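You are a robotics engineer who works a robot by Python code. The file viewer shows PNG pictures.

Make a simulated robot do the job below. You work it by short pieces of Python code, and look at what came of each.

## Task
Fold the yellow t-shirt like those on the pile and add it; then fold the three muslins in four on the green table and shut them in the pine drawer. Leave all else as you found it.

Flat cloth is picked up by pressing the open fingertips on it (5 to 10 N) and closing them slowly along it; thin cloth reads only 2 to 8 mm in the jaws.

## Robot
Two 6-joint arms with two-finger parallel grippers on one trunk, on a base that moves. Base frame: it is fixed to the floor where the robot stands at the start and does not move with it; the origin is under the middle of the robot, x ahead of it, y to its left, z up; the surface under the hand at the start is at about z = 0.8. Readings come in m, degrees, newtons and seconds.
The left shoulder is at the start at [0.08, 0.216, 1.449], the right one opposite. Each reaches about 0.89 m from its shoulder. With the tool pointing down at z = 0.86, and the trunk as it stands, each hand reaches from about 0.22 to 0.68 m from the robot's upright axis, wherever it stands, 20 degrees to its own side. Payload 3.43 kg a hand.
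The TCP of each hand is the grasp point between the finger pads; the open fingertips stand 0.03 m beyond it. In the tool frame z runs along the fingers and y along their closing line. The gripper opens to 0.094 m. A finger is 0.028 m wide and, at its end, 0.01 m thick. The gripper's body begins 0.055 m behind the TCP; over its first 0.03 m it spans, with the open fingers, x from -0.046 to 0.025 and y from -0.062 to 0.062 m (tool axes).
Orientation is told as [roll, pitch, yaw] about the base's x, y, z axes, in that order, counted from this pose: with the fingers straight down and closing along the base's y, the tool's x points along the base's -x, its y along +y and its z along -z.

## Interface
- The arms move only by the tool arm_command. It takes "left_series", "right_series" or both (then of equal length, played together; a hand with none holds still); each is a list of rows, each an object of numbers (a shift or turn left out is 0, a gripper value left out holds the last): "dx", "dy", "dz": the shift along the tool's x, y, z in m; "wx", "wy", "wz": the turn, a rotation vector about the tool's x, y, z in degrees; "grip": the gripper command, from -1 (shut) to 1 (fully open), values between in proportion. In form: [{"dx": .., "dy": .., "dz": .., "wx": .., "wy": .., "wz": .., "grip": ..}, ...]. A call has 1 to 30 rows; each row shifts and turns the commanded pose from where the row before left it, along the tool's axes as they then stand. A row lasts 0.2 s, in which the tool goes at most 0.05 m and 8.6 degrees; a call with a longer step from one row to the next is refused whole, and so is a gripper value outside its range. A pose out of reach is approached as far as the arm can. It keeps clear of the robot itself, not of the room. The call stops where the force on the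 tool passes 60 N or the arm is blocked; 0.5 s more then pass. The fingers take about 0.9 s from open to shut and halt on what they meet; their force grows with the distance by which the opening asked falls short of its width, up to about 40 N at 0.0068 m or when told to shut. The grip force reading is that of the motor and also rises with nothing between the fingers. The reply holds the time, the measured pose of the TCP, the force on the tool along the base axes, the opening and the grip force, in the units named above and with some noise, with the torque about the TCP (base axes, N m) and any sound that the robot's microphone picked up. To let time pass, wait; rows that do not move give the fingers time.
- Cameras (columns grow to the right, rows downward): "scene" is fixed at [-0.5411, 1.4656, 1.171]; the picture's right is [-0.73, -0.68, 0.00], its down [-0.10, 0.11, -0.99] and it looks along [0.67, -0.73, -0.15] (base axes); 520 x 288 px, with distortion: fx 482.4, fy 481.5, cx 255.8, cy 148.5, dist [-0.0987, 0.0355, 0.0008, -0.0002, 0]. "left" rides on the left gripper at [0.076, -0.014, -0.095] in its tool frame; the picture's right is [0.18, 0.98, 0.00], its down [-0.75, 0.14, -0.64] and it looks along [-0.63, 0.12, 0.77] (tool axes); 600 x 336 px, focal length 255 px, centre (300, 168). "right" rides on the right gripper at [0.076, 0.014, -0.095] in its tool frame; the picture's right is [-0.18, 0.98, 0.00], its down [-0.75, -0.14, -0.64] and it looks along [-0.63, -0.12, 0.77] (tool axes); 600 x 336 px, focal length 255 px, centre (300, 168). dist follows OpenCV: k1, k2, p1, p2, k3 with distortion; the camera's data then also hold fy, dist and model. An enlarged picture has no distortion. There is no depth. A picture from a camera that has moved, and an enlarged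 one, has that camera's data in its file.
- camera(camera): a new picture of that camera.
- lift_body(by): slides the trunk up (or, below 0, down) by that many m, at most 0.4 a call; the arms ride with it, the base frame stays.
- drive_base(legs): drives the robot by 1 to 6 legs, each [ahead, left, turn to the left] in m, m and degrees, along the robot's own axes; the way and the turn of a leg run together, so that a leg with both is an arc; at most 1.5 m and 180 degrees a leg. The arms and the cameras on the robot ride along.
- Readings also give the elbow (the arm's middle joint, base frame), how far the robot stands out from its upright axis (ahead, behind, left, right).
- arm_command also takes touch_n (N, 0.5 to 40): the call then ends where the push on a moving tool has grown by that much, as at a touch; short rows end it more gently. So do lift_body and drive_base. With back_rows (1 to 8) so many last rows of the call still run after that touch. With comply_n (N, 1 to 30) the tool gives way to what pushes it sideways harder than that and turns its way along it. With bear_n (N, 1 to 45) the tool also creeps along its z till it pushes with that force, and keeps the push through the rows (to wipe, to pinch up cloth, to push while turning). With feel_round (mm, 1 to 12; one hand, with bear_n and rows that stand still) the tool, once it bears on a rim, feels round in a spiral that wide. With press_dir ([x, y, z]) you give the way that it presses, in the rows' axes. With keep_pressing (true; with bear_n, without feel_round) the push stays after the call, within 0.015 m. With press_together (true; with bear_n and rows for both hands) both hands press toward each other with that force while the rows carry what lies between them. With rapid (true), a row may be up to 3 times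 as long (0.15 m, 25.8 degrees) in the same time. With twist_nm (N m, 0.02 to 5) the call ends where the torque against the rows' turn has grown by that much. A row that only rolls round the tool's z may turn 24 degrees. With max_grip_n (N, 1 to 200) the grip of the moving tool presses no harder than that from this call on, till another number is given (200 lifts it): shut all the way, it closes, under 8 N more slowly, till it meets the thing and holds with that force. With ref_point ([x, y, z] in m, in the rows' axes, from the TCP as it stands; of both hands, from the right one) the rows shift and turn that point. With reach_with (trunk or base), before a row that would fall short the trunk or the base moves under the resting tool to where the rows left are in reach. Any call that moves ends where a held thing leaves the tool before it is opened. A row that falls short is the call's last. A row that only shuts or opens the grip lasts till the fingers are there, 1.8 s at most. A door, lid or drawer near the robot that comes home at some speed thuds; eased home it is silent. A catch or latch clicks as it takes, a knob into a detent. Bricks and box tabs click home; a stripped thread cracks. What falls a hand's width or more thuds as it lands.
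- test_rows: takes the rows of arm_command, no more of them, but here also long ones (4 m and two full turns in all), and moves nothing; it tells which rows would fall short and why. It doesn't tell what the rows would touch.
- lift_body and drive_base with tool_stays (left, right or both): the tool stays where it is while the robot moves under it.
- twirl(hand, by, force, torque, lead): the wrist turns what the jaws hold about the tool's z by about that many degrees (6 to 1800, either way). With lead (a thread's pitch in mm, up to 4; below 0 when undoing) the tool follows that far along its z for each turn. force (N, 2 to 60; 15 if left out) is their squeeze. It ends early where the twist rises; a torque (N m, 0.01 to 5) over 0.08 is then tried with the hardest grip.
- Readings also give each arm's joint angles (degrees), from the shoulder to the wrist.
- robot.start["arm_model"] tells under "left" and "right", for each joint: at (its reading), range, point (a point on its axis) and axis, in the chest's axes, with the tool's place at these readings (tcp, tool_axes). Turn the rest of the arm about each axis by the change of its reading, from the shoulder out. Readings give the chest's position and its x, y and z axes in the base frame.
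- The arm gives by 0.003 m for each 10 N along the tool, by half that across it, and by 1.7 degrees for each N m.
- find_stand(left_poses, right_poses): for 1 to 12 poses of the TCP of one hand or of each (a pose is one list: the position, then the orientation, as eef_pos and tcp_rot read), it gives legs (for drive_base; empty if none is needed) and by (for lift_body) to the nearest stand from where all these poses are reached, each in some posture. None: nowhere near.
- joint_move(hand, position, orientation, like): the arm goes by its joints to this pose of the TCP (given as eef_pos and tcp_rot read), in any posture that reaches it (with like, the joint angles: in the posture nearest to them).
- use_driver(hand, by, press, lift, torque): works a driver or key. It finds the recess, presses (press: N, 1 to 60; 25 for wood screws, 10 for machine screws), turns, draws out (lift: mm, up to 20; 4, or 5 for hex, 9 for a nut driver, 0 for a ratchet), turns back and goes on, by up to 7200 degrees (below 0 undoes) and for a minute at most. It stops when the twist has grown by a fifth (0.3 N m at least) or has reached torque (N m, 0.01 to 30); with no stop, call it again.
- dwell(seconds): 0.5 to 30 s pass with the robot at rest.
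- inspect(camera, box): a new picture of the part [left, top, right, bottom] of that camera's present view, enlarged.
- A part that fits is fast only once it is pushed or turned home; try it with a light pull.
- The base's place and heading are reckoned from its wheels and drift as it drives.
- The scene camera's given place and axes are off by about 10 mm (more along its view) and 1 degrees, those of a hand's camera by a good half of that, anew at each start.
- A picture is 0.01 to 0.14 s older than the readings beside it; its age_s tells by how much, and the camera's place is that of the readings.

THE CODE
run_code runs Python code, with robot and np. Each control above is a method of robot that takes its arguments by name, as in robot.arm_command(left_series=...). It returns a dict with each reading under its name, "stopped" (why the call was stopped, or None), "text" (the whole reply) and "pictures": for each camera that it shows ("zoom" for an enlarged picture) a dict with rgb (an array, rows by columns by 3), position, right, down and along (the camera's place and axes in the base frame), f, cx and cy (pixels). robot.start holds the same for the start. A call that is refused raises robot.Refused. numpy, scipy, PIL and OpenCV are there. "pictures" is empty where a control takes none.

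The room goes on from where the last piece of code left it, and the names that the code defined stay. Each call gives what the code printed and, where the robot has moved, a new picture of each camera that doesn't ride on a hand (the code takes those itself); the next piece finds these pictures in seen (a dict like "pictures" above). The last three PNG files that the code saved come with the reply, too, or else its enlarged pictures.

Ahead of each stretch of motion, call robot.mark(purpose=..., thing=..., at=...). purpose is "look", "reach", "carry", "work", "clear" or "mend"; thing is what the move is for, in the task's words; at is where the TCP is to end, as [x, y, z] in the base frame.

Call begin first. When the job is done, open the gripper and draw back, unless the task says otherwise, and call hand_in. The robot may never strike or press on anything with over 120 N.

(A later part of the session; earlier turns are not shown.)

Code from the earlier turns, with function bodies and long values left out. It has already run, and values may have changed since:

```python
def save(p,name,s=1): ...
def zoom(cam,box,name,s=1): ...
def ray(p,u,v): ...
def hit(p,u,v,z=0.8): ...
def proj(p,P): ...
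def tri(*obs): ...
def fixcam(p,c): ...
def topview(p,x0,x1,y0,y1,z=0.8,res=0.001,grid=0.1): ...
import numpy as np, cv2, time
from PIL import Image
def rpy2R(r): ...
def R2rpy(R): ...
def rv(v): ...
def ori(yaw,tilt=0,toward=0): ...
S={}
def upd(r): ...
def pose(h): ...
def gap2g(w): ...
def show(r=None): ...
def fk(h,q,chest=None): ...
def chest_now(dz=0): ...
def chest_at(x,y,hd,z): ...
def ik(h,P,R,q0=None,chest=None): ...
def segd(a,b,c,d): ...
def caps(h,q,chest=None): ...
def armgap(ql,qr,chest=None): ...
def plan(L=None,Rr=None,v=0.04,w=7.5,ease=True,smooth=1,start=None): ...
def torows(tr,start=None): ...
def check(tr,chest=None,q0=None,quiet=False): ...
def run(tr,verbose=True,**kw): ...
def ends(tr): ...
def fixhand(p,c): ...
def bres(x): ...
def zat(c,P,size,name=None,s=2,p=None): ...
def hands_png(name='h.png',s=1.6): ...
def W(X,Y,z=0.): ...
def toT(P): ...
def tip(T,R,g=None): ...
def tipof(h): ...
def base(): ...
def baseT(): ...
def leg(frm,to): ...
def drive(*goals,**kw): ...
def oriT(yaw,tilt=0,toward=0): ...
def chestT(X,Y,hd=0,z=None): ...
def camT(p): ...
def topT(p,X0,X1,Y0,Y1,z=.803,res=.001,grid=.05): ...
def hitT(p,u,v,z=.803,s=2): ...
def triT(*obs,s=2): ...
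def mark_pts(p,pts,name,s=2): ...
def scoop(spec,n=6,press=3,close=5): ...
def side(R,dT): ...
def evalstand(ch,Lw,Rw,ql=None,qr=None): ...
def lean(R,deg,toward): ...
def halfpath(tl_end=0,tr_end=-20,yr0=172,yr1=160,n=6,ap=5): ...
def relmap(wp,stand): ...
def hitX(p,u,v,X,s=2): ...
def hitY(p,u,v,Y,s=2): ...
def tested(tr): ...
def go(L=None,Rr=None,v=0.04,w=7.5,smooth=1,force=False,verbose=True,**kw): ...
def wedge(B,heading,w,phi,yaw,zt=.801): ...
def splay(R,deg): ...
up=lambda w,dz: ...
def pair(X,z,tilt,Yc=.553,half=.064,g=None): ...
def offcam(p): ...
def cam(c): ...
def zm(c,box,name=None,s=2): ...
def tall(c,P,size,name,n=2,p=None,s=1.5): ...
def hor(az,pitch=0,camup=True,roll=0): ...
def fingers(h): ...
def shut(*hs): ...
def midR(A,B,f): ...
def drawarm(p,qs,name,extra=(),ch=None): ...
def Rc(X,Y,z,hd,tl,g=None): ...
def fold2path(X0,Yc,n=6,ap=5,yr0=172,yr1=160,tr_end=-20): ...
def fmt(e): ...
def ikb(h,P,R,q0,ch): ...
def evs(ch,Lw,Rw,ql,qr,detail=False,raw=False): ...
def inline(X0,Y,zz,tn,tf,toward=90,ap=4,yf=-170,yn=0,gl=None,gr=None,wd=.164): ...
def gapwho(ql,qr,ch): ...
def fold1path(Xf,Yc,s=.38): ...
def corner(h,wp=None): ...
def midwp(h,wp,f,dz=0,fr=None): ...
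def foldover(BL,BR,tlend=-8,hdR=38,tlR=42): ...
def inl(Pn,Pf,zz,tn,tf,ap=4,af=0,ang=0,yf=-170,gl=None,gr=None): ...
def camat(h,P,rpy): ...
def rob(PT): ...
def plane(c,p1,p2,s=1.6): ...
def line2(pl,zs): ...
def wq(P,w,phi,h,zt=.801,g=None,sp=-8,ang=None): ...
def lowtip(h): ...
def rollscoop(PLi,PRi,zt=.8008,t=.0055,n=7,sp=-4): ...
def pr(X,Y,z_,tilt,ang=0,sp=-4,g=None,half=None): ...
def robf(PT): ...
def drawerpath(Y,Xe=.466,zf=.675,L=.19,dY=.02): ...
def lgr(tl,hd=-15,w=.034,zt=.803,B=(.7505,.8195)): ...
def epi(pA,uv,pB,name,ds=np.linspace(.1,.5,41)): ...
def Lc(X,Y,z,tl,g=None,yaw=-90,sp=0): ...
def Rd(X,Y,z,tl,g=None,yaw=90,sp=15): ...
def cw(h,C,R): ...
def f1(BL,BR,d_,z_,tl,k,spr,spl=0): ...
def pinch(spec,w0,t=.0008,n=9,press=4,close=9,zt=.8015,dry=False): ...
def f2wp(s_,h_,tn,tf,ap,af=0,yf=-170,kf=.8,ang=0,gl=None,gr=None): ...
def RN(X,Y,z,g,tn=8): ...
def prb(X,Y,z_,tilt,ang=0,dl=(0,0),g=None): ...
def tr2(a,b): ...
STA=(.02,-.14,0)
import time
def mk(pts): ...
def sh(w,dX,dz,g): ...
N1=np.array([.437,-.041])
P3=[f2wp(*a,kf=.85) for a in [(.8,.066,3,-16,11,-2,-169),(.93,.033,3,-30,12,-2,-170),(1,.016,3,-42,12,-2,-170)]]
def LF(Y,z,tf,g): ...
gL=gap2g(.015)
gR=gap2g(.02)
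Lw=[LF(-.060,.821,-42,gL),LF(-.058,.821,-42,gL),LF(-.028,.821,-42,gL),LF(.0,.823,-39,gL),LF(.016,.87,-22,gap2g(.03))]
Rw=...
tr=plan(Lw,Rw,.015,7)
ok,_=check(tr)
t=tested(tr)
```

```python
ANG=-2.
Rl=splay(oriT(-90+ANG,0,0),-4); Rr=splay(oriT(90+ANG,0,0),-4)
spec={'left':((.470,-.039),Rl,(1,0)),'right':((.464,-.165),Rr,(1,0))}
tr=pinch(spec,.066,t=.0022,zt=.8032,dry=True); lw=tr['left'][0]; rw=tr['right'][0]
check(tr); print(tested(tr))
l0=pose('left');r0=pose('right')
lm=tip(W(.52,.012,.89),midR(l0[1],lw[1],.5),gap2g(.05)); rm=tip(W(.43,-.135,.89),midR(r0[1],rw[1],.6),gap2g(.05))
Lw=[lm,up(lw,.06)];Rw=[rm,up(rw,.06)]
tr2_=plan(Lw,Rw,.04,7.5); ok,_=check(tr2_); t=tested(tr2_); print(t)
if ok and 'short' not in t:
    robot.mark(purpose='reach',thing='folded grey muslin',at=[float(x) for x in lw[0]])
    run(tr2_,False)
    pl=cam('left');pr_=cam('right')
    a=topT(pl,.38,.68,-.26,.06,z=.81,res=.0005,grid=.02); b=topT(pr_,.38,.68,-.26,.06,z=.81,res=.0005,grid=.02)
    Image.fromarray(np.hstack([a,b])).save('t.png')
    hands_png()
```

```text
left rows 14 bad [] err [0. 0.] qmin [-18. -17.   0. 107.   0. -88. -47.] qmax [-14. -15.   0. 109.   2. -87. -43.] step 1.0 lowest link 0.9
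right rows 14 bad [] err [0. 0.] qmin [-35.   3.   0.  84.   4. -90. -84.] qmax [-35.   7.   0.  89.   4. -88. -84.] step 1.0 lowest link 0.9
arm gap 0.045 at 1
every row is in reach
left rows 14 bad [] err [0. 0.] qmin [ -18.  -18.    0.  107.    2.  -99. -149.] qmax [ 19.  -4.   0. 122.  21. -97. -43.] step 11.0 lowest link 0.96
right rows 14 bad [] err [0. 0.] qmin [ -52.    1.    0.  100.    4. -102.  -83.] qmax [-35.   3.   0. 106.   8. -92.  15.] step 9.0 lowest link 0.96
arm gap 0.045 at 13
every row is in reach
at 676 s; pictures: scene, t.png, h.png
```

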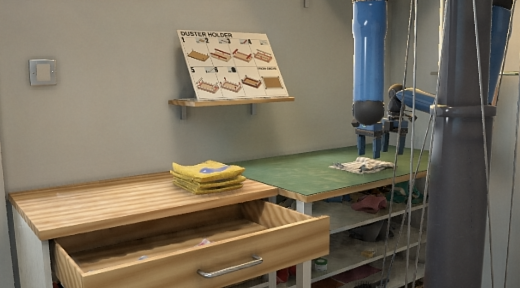

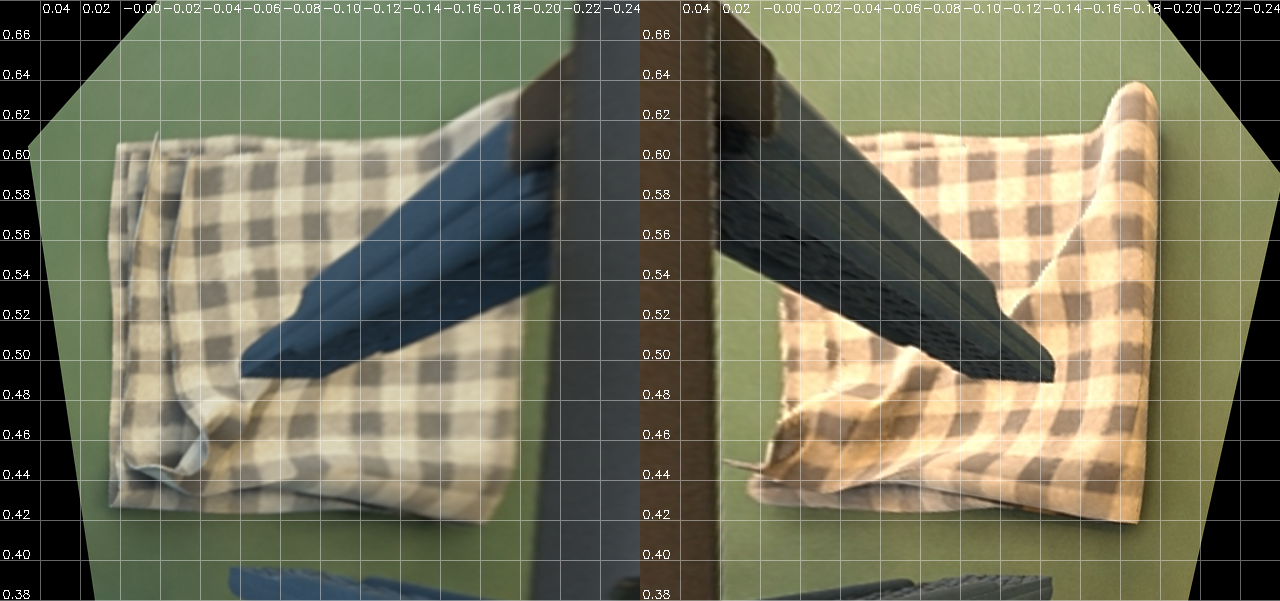

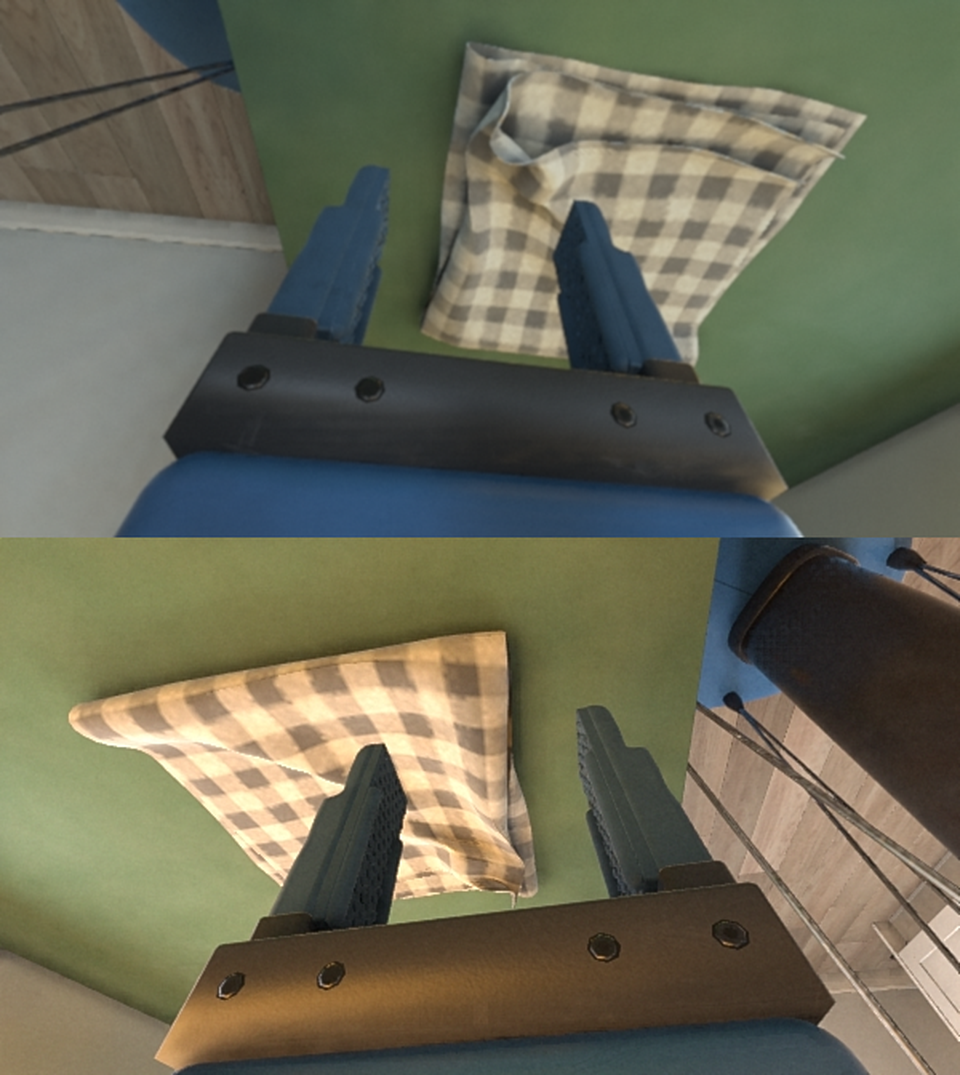

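```python
def pinch(spec,w0,t=.0008,n=9,press=4,close=9,zt=.8015,dry=False,cap=3.5):
    ws=[w0]*press+[w0*(1-(i+1)/close) for i in range(close-1)]+[.002,.002]
    tr={}
    for h,(Pi,Ru,dT) in spec.items():
        sg=side(Ru,dT); yT=toT(Ru[:,1]*sg); hd=np.degrees(np.arctan2(yT[1],yT[0])); out=[]
        for i,w_ in enumerate(ws):
            R=lean(Ru,min(cap,np.degrees(np.arcsin(t/(w_+.0075)))),hd)
            nx=ws[min(i+1,len(ws)-1)]
            out.append(tip(W(Pi[0],Pi[1],zt)-R[:,1]*sg*w_/2,R,gap2g(nx) if nx>.005 else -1.))
        tr[h]=out
    if dry: return tr
    r=run(tr,bear_n=n)
    if r['stopped']: print('stopped',r['stopped']); r=shut(*spec)
    return r
spec={'left':((.474,-.042),Rl,(1,0)),'right':((.466,-.166),Rr,(1,0))}
kw=dict(t=.002,zt=.8035,cap=4.5)
tr=pinch(spec,.066,dry=True,**kw); lw=tr['left'][0]; rw=tr['right'][0]
robot.mark(purpose='reach',thing='folded grey muslin',at=[float(x) for x in lw[0]])
go([up(lw,.003)],[up(rw,.003)],verbose=False,v=.025)
r=pinch(spec,.066,**kw)
print(toT(tipof('left')),lowtip('left'),toT(tipof('right')),lowtip('right'))
zl=zat('left',tipof('left'),.09,'zl.png'); zr=zat('right',tipof('right'),.09,'zr.png')
zs=zat('scene',W(.49,-.07,.82),.15,'s.png')
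```

```text
left [ 0.4571 -0.1116  0.8329] [4.0, -4.3, -100.9] F [-6.3, -2.2, 8.6] gap 0.0062 7.8 q [-14.4, -14.1, 0.0, 106.3, 0.5, -86.5, -47.1]
right [ 0.4287 -0.2341  0.8349] [-4.3, -4.1, 79.3] F [-6.1, 6.2, 8.0] gap 0.0066 25.7 q [-34.5, 6.6, 0.0, 85.2, 3.7, -87.2, -83.9]
t 681.2 base [0.094, 0.0032, -39.4] chest [0.0888, 0.0048, 1.4208] out [0.46, 0.38, 0.33, 0.36]
  > left joints allow a turn about the tool's z of: [120.0, -220.0]
  > right joints allow a turn about the tool's z of: [250.0, -80.0]
  > stops so far: 1
wall 21.6
[ 0.4707 -0.0435  0.8031] [0.8014, 0.8024] [ 0.4615 -0.1645  0.8051] [0.8044, 0.8034]
at 681 s; pictures: scene, zl.png, zr.png, s.png
```

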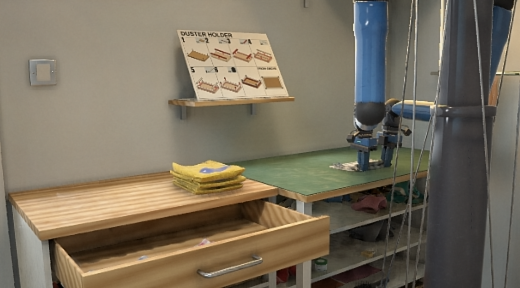

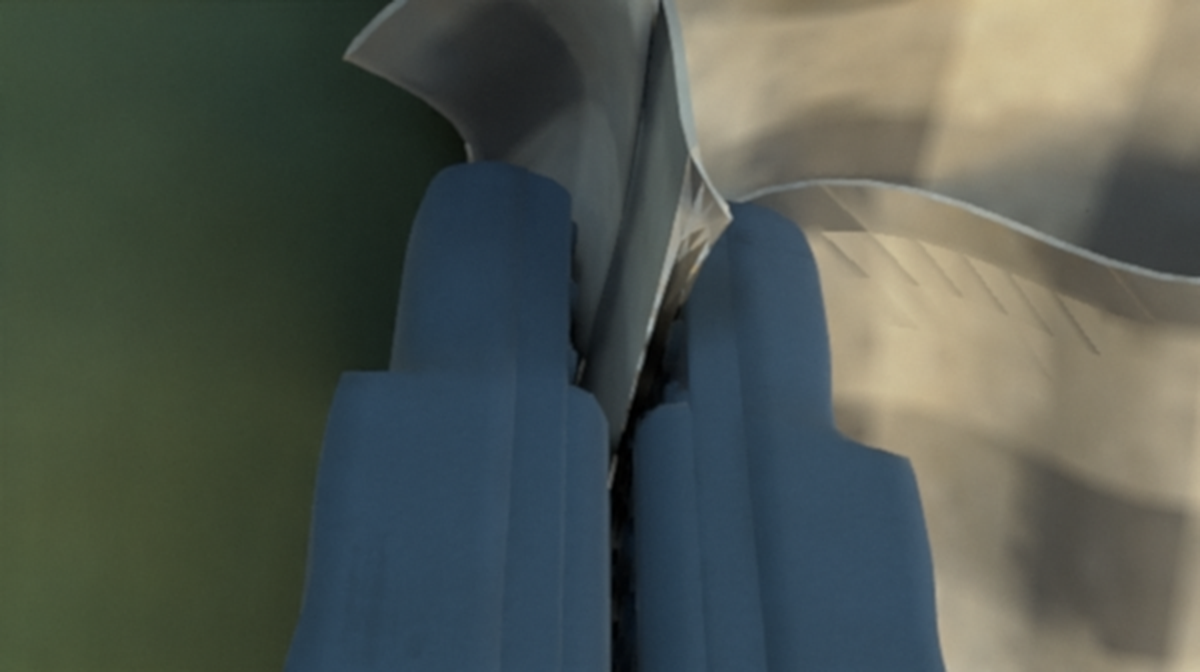

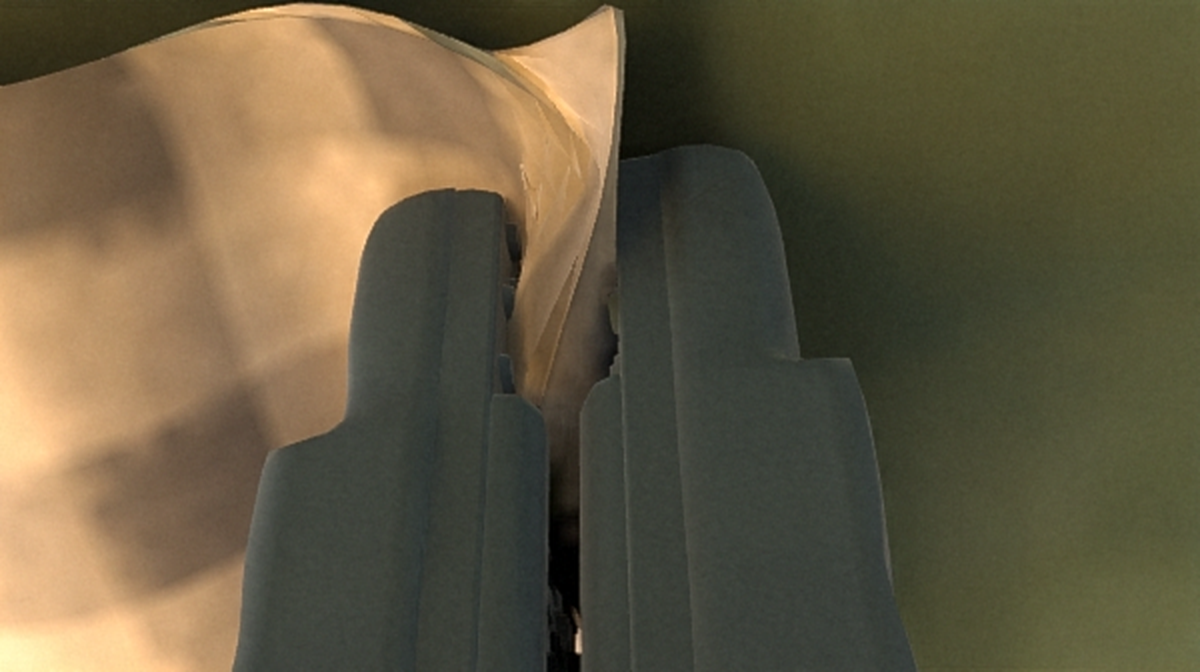

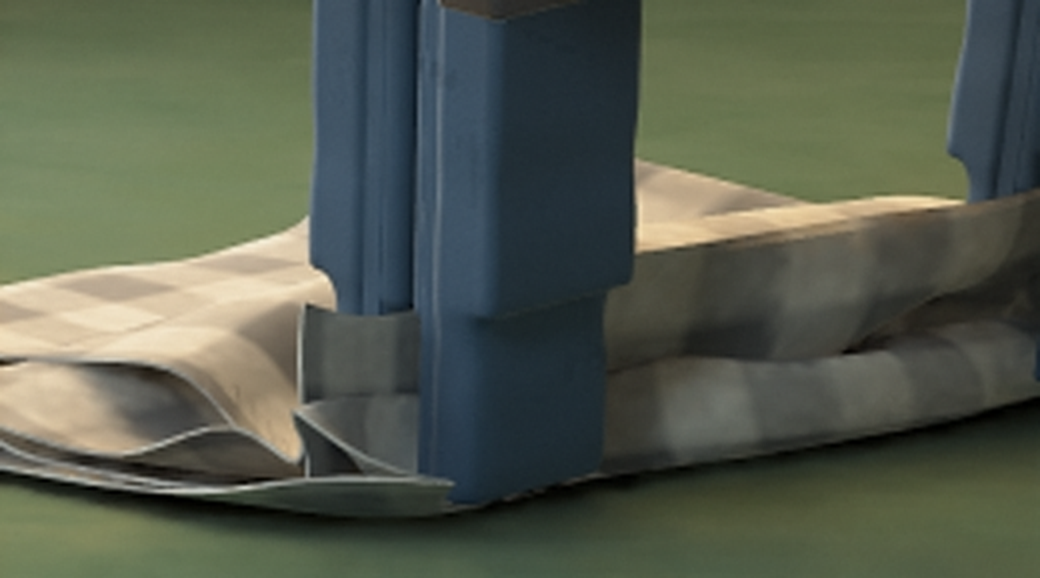

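```python
HALF=.0615
YS=.545
STD=(-.05,YS+.02,0)
cp=[relmap(w,STD) for w in prb(.385,YS+.02,1.05,24,0,dl=(0,0))]
ws=[prb(.468,-.104,.84,11,-2,dl=(.004,0)),prb(.488,-.104,.91,22,-2,dl=(.002,0)),prb(.51,-.11,.99,24,-4),cp]
ql=np.array(S['left_joint angles']);qr=np.array(S['right_joint angles'])
print(evs(chestT(*baseT()),[w[0] for w in ws],[w[1] for w in ws],ql,qr,detail=True))
robot.mark(purpose='carry',thing='folded grey muslin',at=[float(x) for x in ws[2][0][0]])
r=go([w[0] for w in ws[:3]],[w[1] for w in ws[:3]],v=.025)
zs=tall('scene',W(.52,-.11,.91),.24,'s.png')
hands_png()
```

```text
[[   0.       0.       0.042  -19.     -18.     115.      -5.     -87.     -43.     -35.       2.      96.       3.     -87.     -84.   ]
 [   0.       0.       0.042  -23.     -19.     127.     -15.     -90.     -41.     -36.      -0.     109.       1.     -87.     -84.   ]
 [   0.       0.       0.042  -21.     -13.     137.     -15.    -103.     -49.     -35.       6.     117.       1.     -98.     -82.   ]
 [   0.       0.       0.042  -28.       2.     135.      -8.    -113.     -68.     -28.       2.     135.      -8.    -113.     -68.   ]]
e[0. 0.] gap0.042@2 elb[115.  96.] wr[-113. -113.] roll[68. 84.]
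left rows 9 bad [] err [0. 0.] qmin [ -22.  -18.    0.  112.  -15. -103.  -50.] qmax [-17. -12.   0. 136.  -3. -87. -42.] step 5.0 lowest link 0.923
right rows 9 bad [] err [0. 0.] qmin [-35.   1.   0.  92.   1. -98. -84.] qmax [-35.   6.   0. 116.   3. -87. -82.] step 6.0 lowest link 0.924
arm gap 0.041 at 0
left [ 0.491  -0.1217  1.0133] [24.0, -3.6, -104.1] F [-2.0, -1.8, -0.9] gap 0.0062 7.5 q [-20.5, -12.7, 0.0, 135.5, -14.9, -102.8, -49.5]
right [ 0.4642 -0.247   1.0132] [-23.9, -3.7, 79.3] F [0.4, 2.4, -2.4] gap 0.0062 24.7 q [-34.6, 6.0, 0.0, 115.8, 0.9, -97.7, -82.8]
t 683.7 base [0.094, 0.0032, -39.4] chest [0.0919, 0.0034, 1.4208] out [0.48, 0.38, 0.33, 0.36]
  > left joints allow a turn about the tool's z of: [120.0, -220.0]
  > right joints allow a turn about the tool's z of: [250.0, -90.0]
  > stops so far: 1
wall 15.9
at 686 s; pictures: scene, s.png, h.png
```

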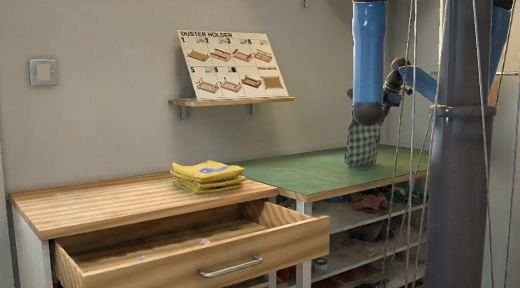

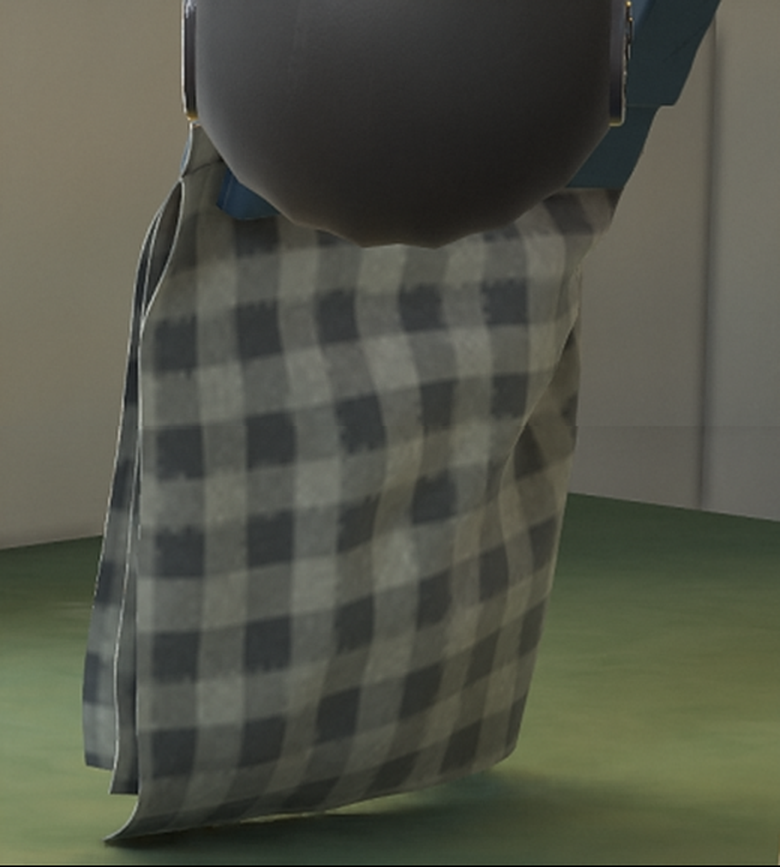

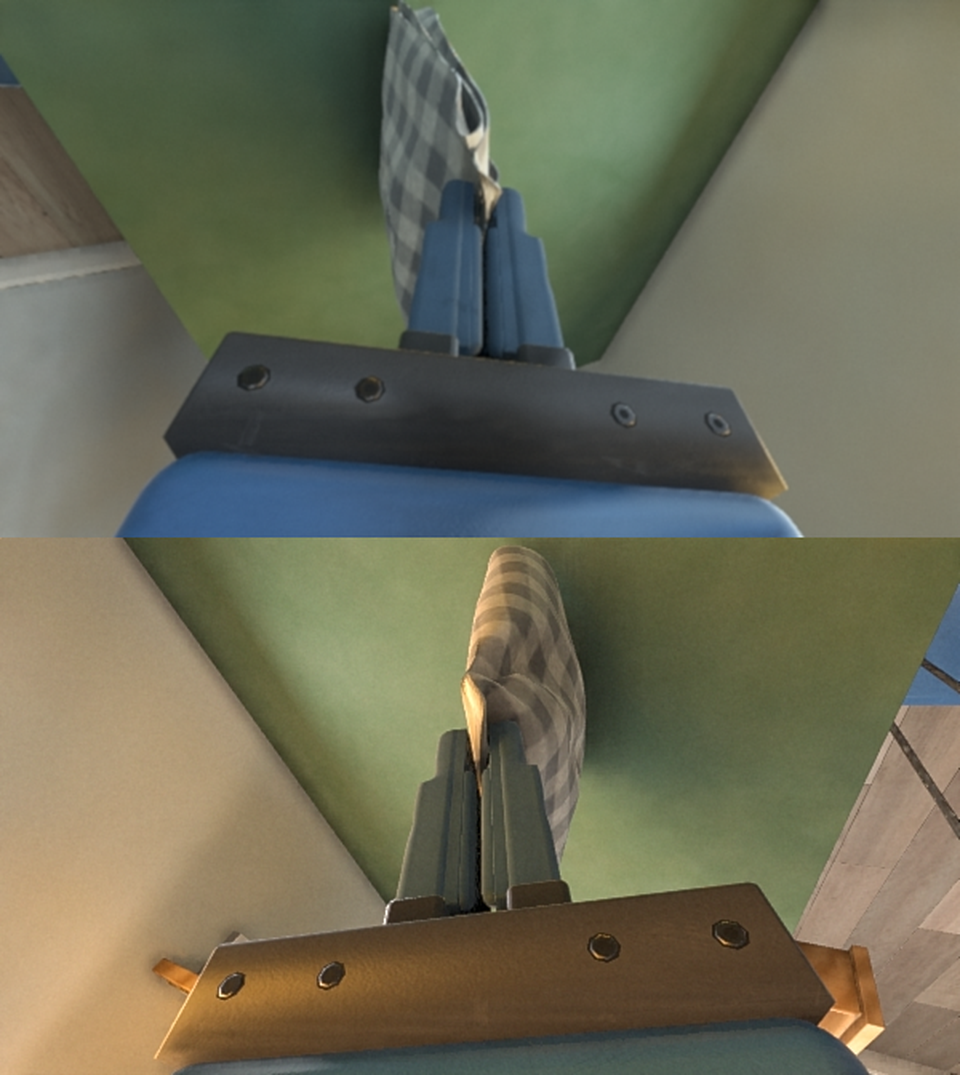

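```python
STD=(-.05,.55,0)
cp=[relmap(w,STD) for w in prb(.40,.555,1.035,24,0,dl=(0,.004))]
robot.mark(purpose='carry',thing='folded grey muslin',at=[float(x) for x in W(.40,.555,1.06)])
r=go([cp[0]],[cp[1]],v=.035,verbose=False)
r=drive((-.07,.22,-12),STD); print(r['stopped'])
print(toT(tipof('left')),toT(tipof('right')))
pl=cam('left');pr_=cam('right')
a=topT(pl,.15,.55,.35,.95,z=.679,res=.001,grid=.05); b=topT(pr_,.15,.55,.35,.95,z=.681,res=.001,grid=.05)
c=topT(pl,.15,.55,.35,.95,z=.80,res=.001,grid=.05); d=topT(pr_,.15,.55,.35,.95,z=.80,res=.001,grid=.05)
Image.fromarray(np.vstack([np.hstack([a,b]),np.hstack([c,d])])).save('t.png')
hands_png()
```

```text
left [0.4762 0.5537 1.0664] [24.1, -3.5, -100.3] F [-2.1, -1.6, -0.1] gap 0.0059 6.8 q [-25.9, 2.3, 0.0, 131.5, -7.2, -110.3, -69.1]
right [0.4576 0.4284 1.0624] [-24.4, -3.4, 82.8] F [0.2, 0.5, -2.1] gap 0.0062 24.3 q [-27.6, 2.3, 0.0, 130.4, -8.1, -109.1, -67.2]
t 692.4 base [0.0341, 0.5499, -8.6] chest [0.0321, 0.5518, 1.4208] out [0.46, 0.4, 0.35, 0.36]
  > stops so far: 1
baseT [-0.0495  0.5487  0.1   ]
None
[0.3992 0.6173 1.0391] [0.3999 0.4946 1.0351]
at 694 s; pictures: scene, t.png, h.png
```

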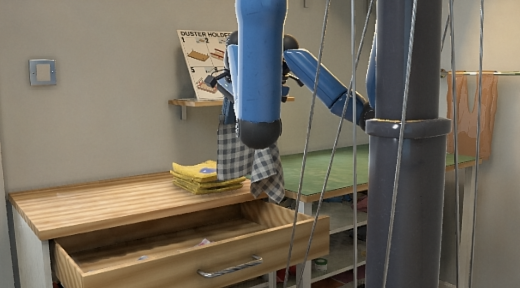

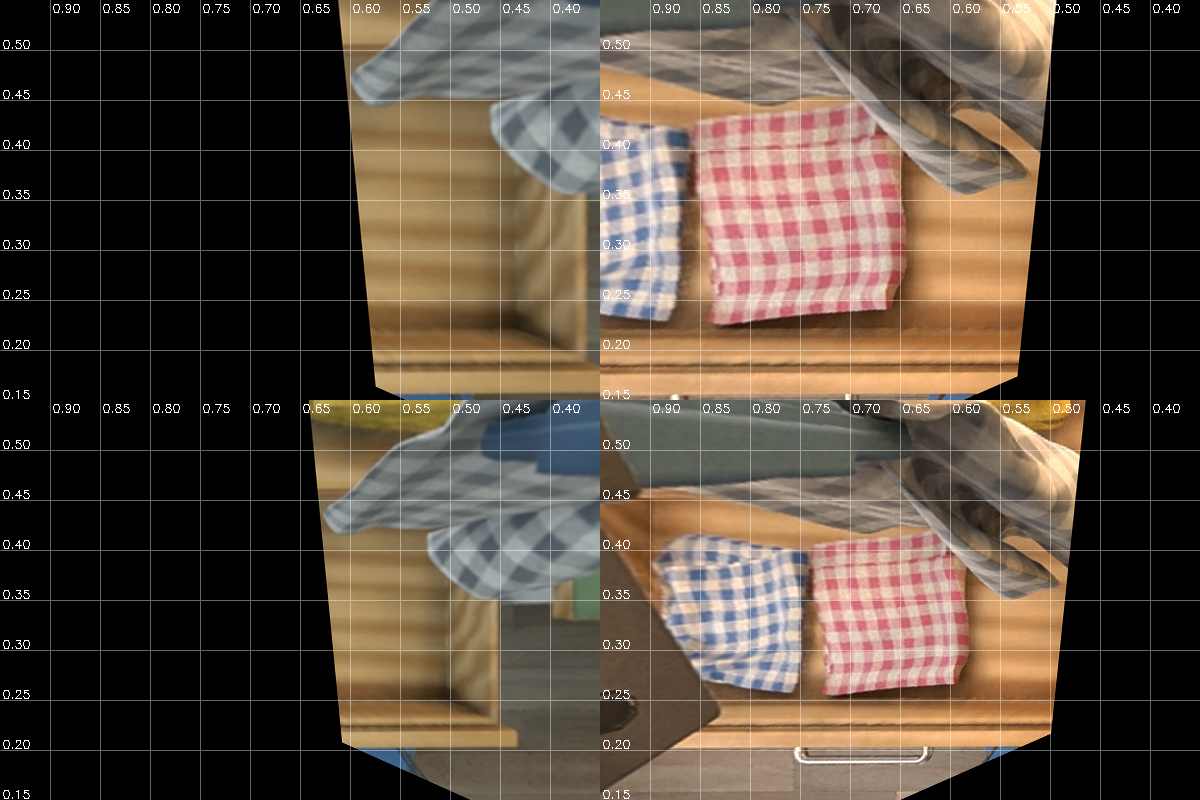

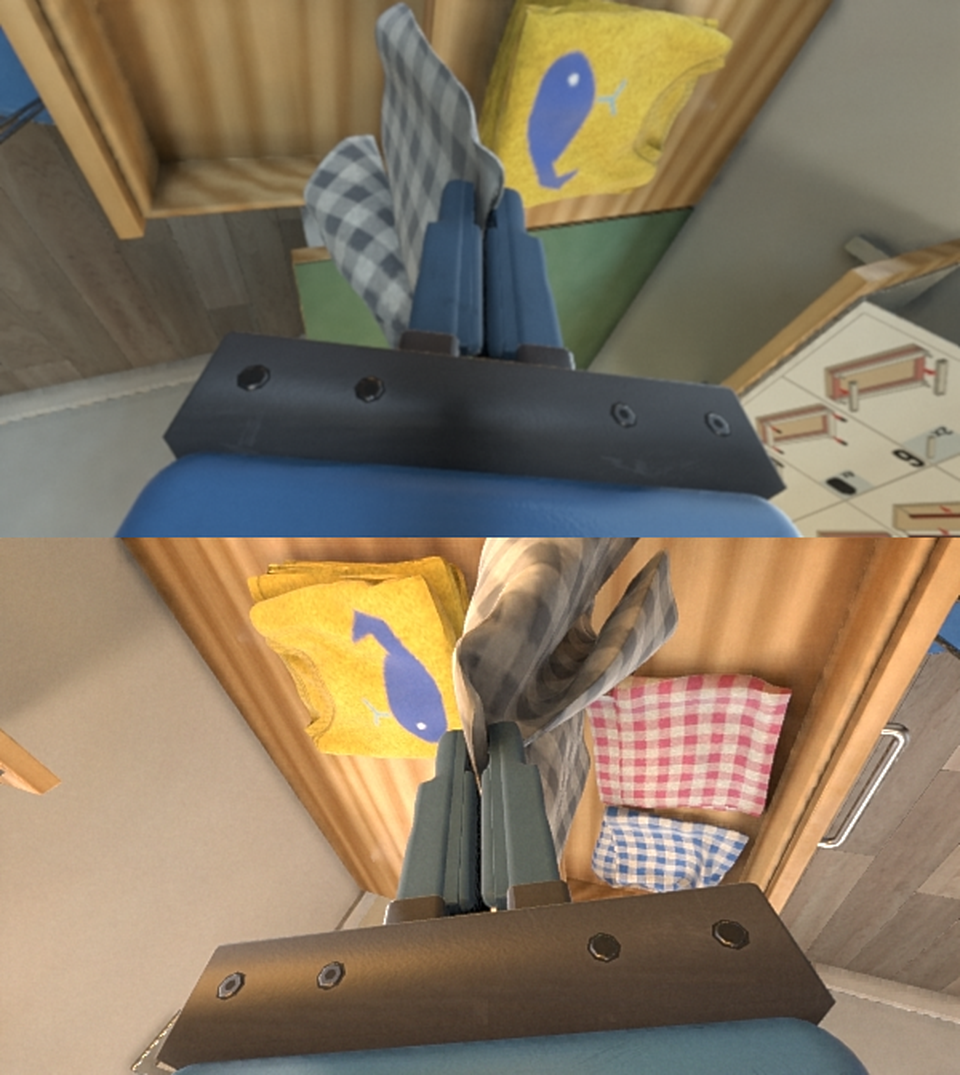

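```python
zs=tall('scene',W(.41,.55,.91),.34,'s.png')
zl=zm('left',[150,0,350,230],'zl.png'); zr=zm('right',[260,0,460,200],'zr.png')
```

```text
at 700 s; pictures: s.png, zl.png, zr.png
```

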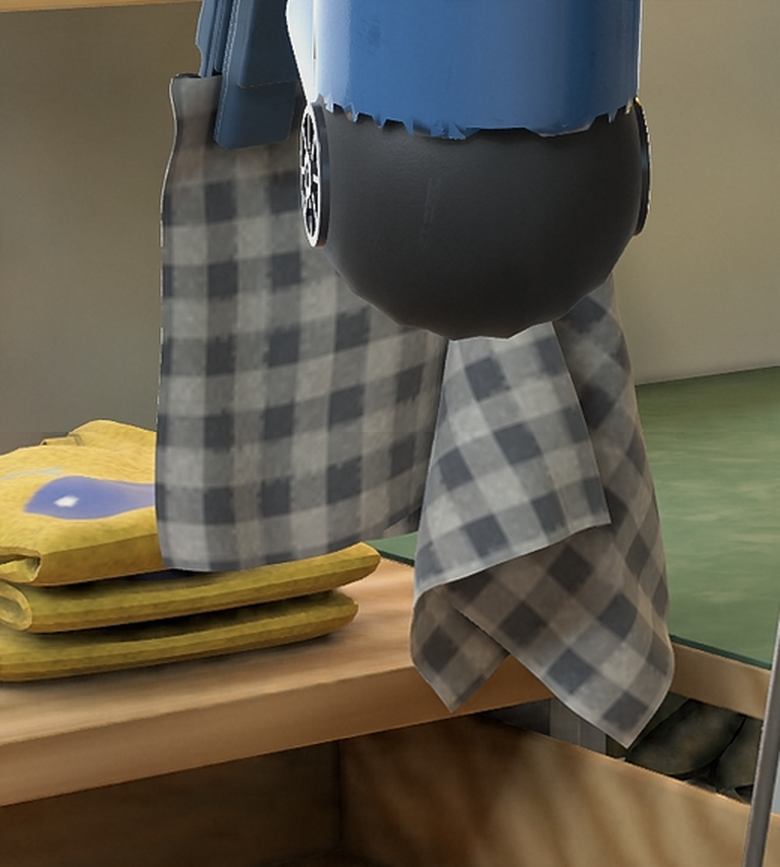

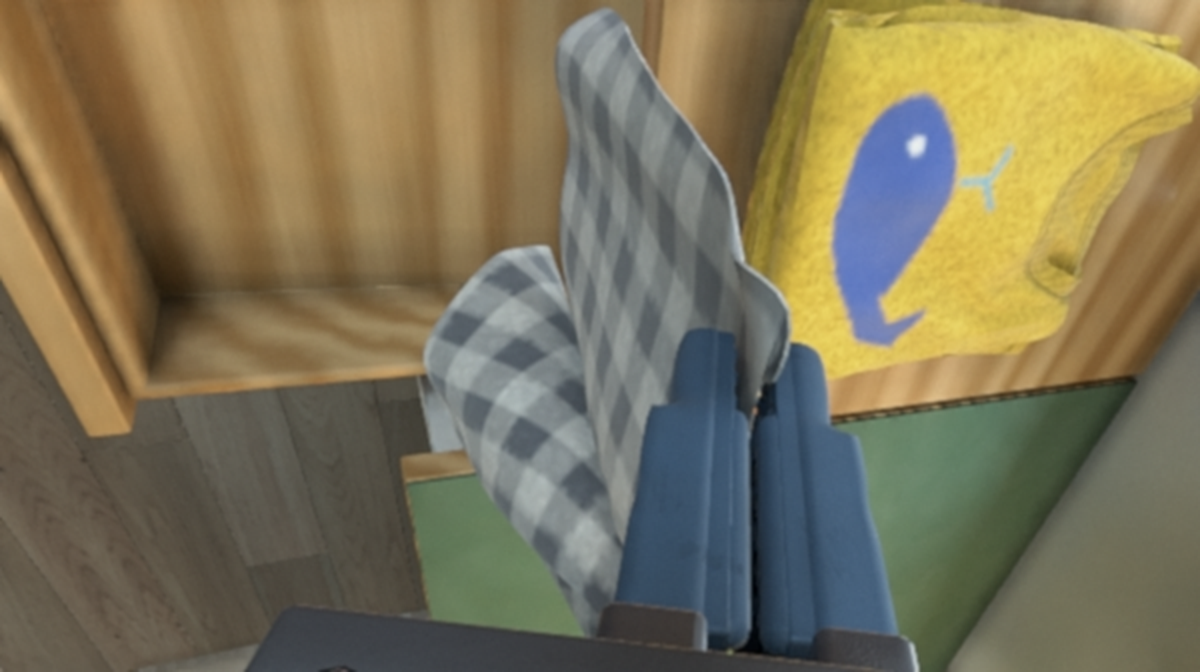

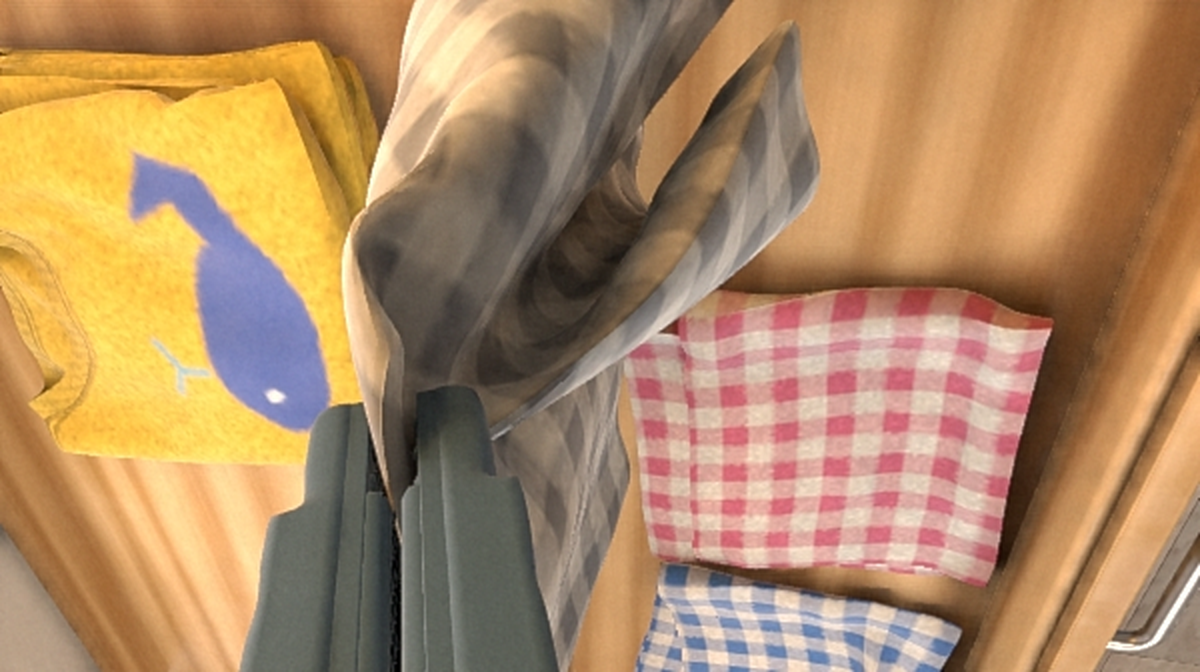

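```python
robot.mark(purpose='mend',thing='grey muslin, back to the green table',at=[float(x) for x in W(.47,-.075,1.14)])
r=upd(robot.lift_body(by=.08)); print(r['stopped'])
r=drive((-.07,.22,0),STA); print(r['stopped'])
print(toT(tipof('left')),toT(tipof('right')))
Lw=[tip(W(.56,-.09,1.26),splay(oriT(-90,42,0),-8))]; Rw=[tip(W(.56,-.20,1.225),splay(oriT(90,42,0),-22))]
tr=plan(Lw,Rw,.03,6); ok,_=check(tr); t=tested(tr); print(t)
zs=tall('scene',W(.47,-.14,1.0),.36,'s.png')
```

```text
None
left [ 0.4436 -0.1398  1.1465] [24.1, -3.5, -100.3] F [-1.7, -2.1, -0.9] gap 0.0059 7.1 q [-25.9, 2.3, 0.0, 131.5, -7.2, -110.2, -69.1]
right [ 0.425  -0.2649  1.1426] [-24.4, -3.3, 82.8] F [-0.9, -0.7, -0.4] gap 0.0062 24.4 q [-27.7, 2.3, 0.0, 130.4, -8.2, -109.0, -67.2]
t 706.3 base [-0.0003, -0.1441, -8.4] chest [-0.0006, -0.1412, 1.5011] out [0.46, 0.4, 0.38, 0.32]
  > stops so far: 1
baseT [ 0.0215 -0.1425  0.3   ]
None
[ 0.4718 -0.0731  1.1192] [ 0.4725 -0.1957  1.1153]
left rows 7 bad [] err [0. 0.] qmin [ -26.    5.    0.  132.   -9. -111.  -75.] qmax [ -24.   19.    0.  134.   -8. -110.  -70.] step 3.0 lowest link 1.088
right rows 7 bad [] err [0. 0.] qmin [ -25.    3.    0.  132.   -5. -107.  -79.] qmax [-12.  11.   0. 134.  14. -99. -70.] step 4.0 lowest link 1.087
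arm gap 0.045 at 0
every row is in reach
at 708 s; pictures: scene, s.png
```

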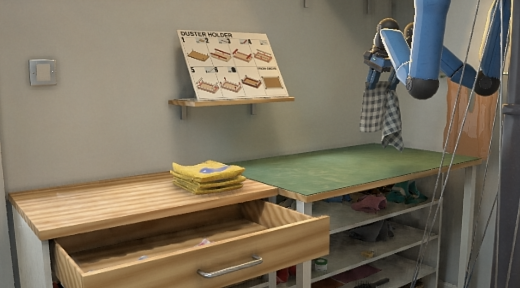

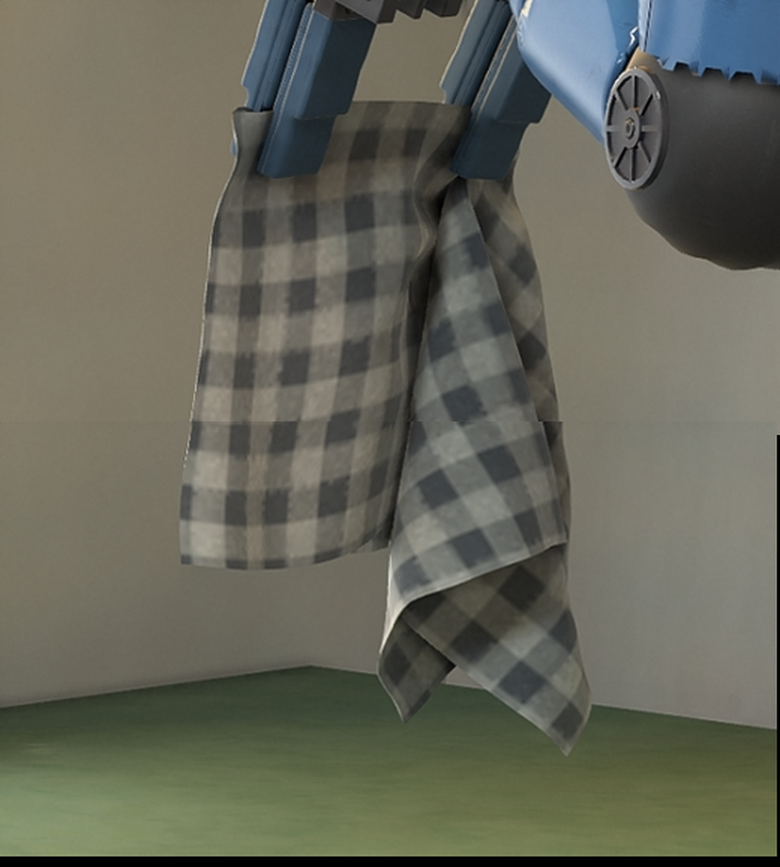

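```python
robot.mark(purpose='mend',thing='grey muslin, hang it from the end of its fold',at=[float(x) for x in Lw[0][0]])
r=go(Lw,Rw,v=.03,w=6,verbose=False)
Rr=Rw[0][1]
r=go(None,[tip(W(.559,-.202,1.226),Rr,gap2g(.025)),tip(W(.555,-.208,1.229),Rr,gap2g(.045))],v=.004,verbose=False)
rr=tip(W(.49,-.31,1.10),hor(52,15,False),gap2g(.05))
r=go(None,[tip(W(.525,-.27,1.235),midR(Rr,rr[1],.2),gap2g(.05)),tip(W(.495,-.315,1.18),midR(Rr,rr[1],.65),gap2g(.05)),rr],v=.03,w=7)
time.sleep(2.5)
zs=tall('scene',W(.56,-.1,1.06),.5,'s.png')
hands_png()
```

```text
right rows 11 bad [] err [0. 0.] qmin [  -5.  -12.    0.  113.   22. -101.  -77.] qmax [ 28.   8.   0. 139.  73. -83. -73.] step 8.0 lowest link 1.082
arm gap 0.104 at 0
left [ 0.5208 -0.1698  1.2821] [42.2, -5.8, -104.1] F [-0.8, -1.7, -1.0] gap 0.0023 39.9 q [-23.8, 18.6, 0.0, 133.6, -8.5, -110.1, -75.5]
right [ 0.4163 -0.4002  1.1083] [-0.4, -74.8, 43.8] F [-0.1, 2.6, -1.1] gap 0.0499 0.1 q [27.7, -11.9, 0.0, 112.7, 73.0, -83.0, -76.9]
t 716.1 base [-0.0002, -0.1445, -8.5] chest [-0.0003, -0.1453, 1.5011] out [0.55, 0.4, 0.38, 0.41]
  > right joints allow a turn about the tool's z of: [250.0, -90.0]
  > stops so far: 1
wall 6.8
at 716 s; pictures: scene, s.png, h.png
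```

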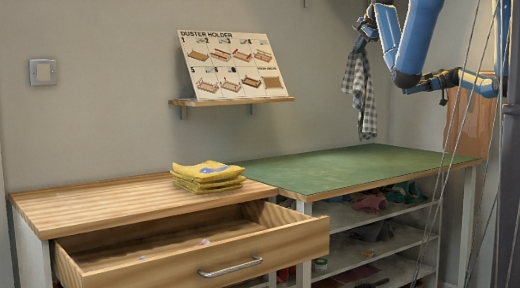

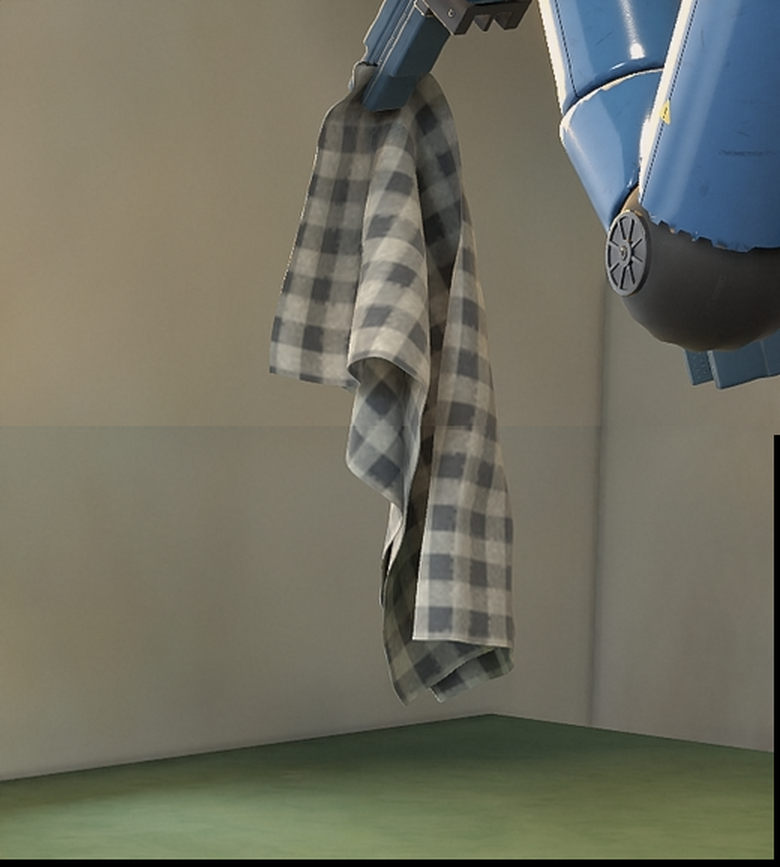

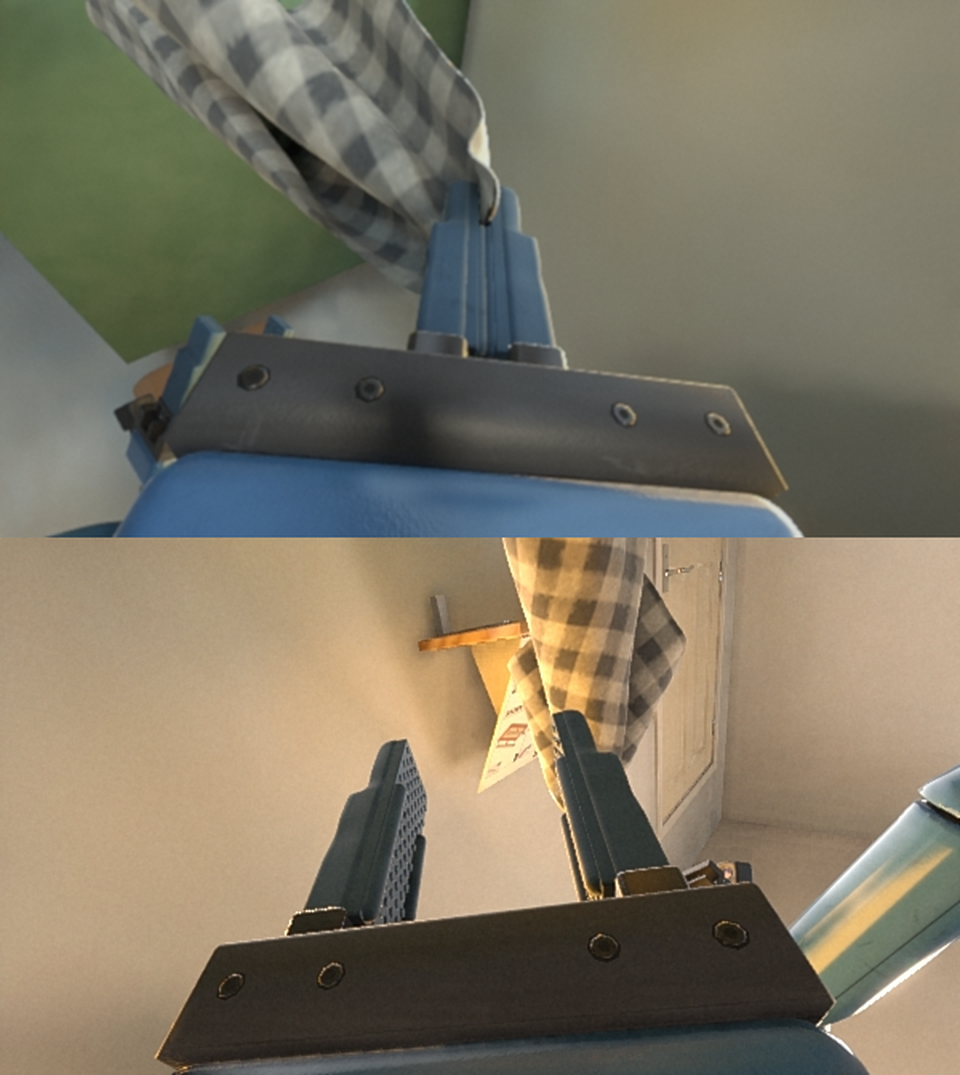

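```python
z1=zat('scene',W(.58,-.04,1.11),.13,'s.png')
z2=zm('left',[190,0,330,110],'zl.png')
z3=zat('scene',W(.56,-.10,.91),.15,'s2.png')
```

```text
at 716 s; pictures: s.png, zl.png, s2.png
```

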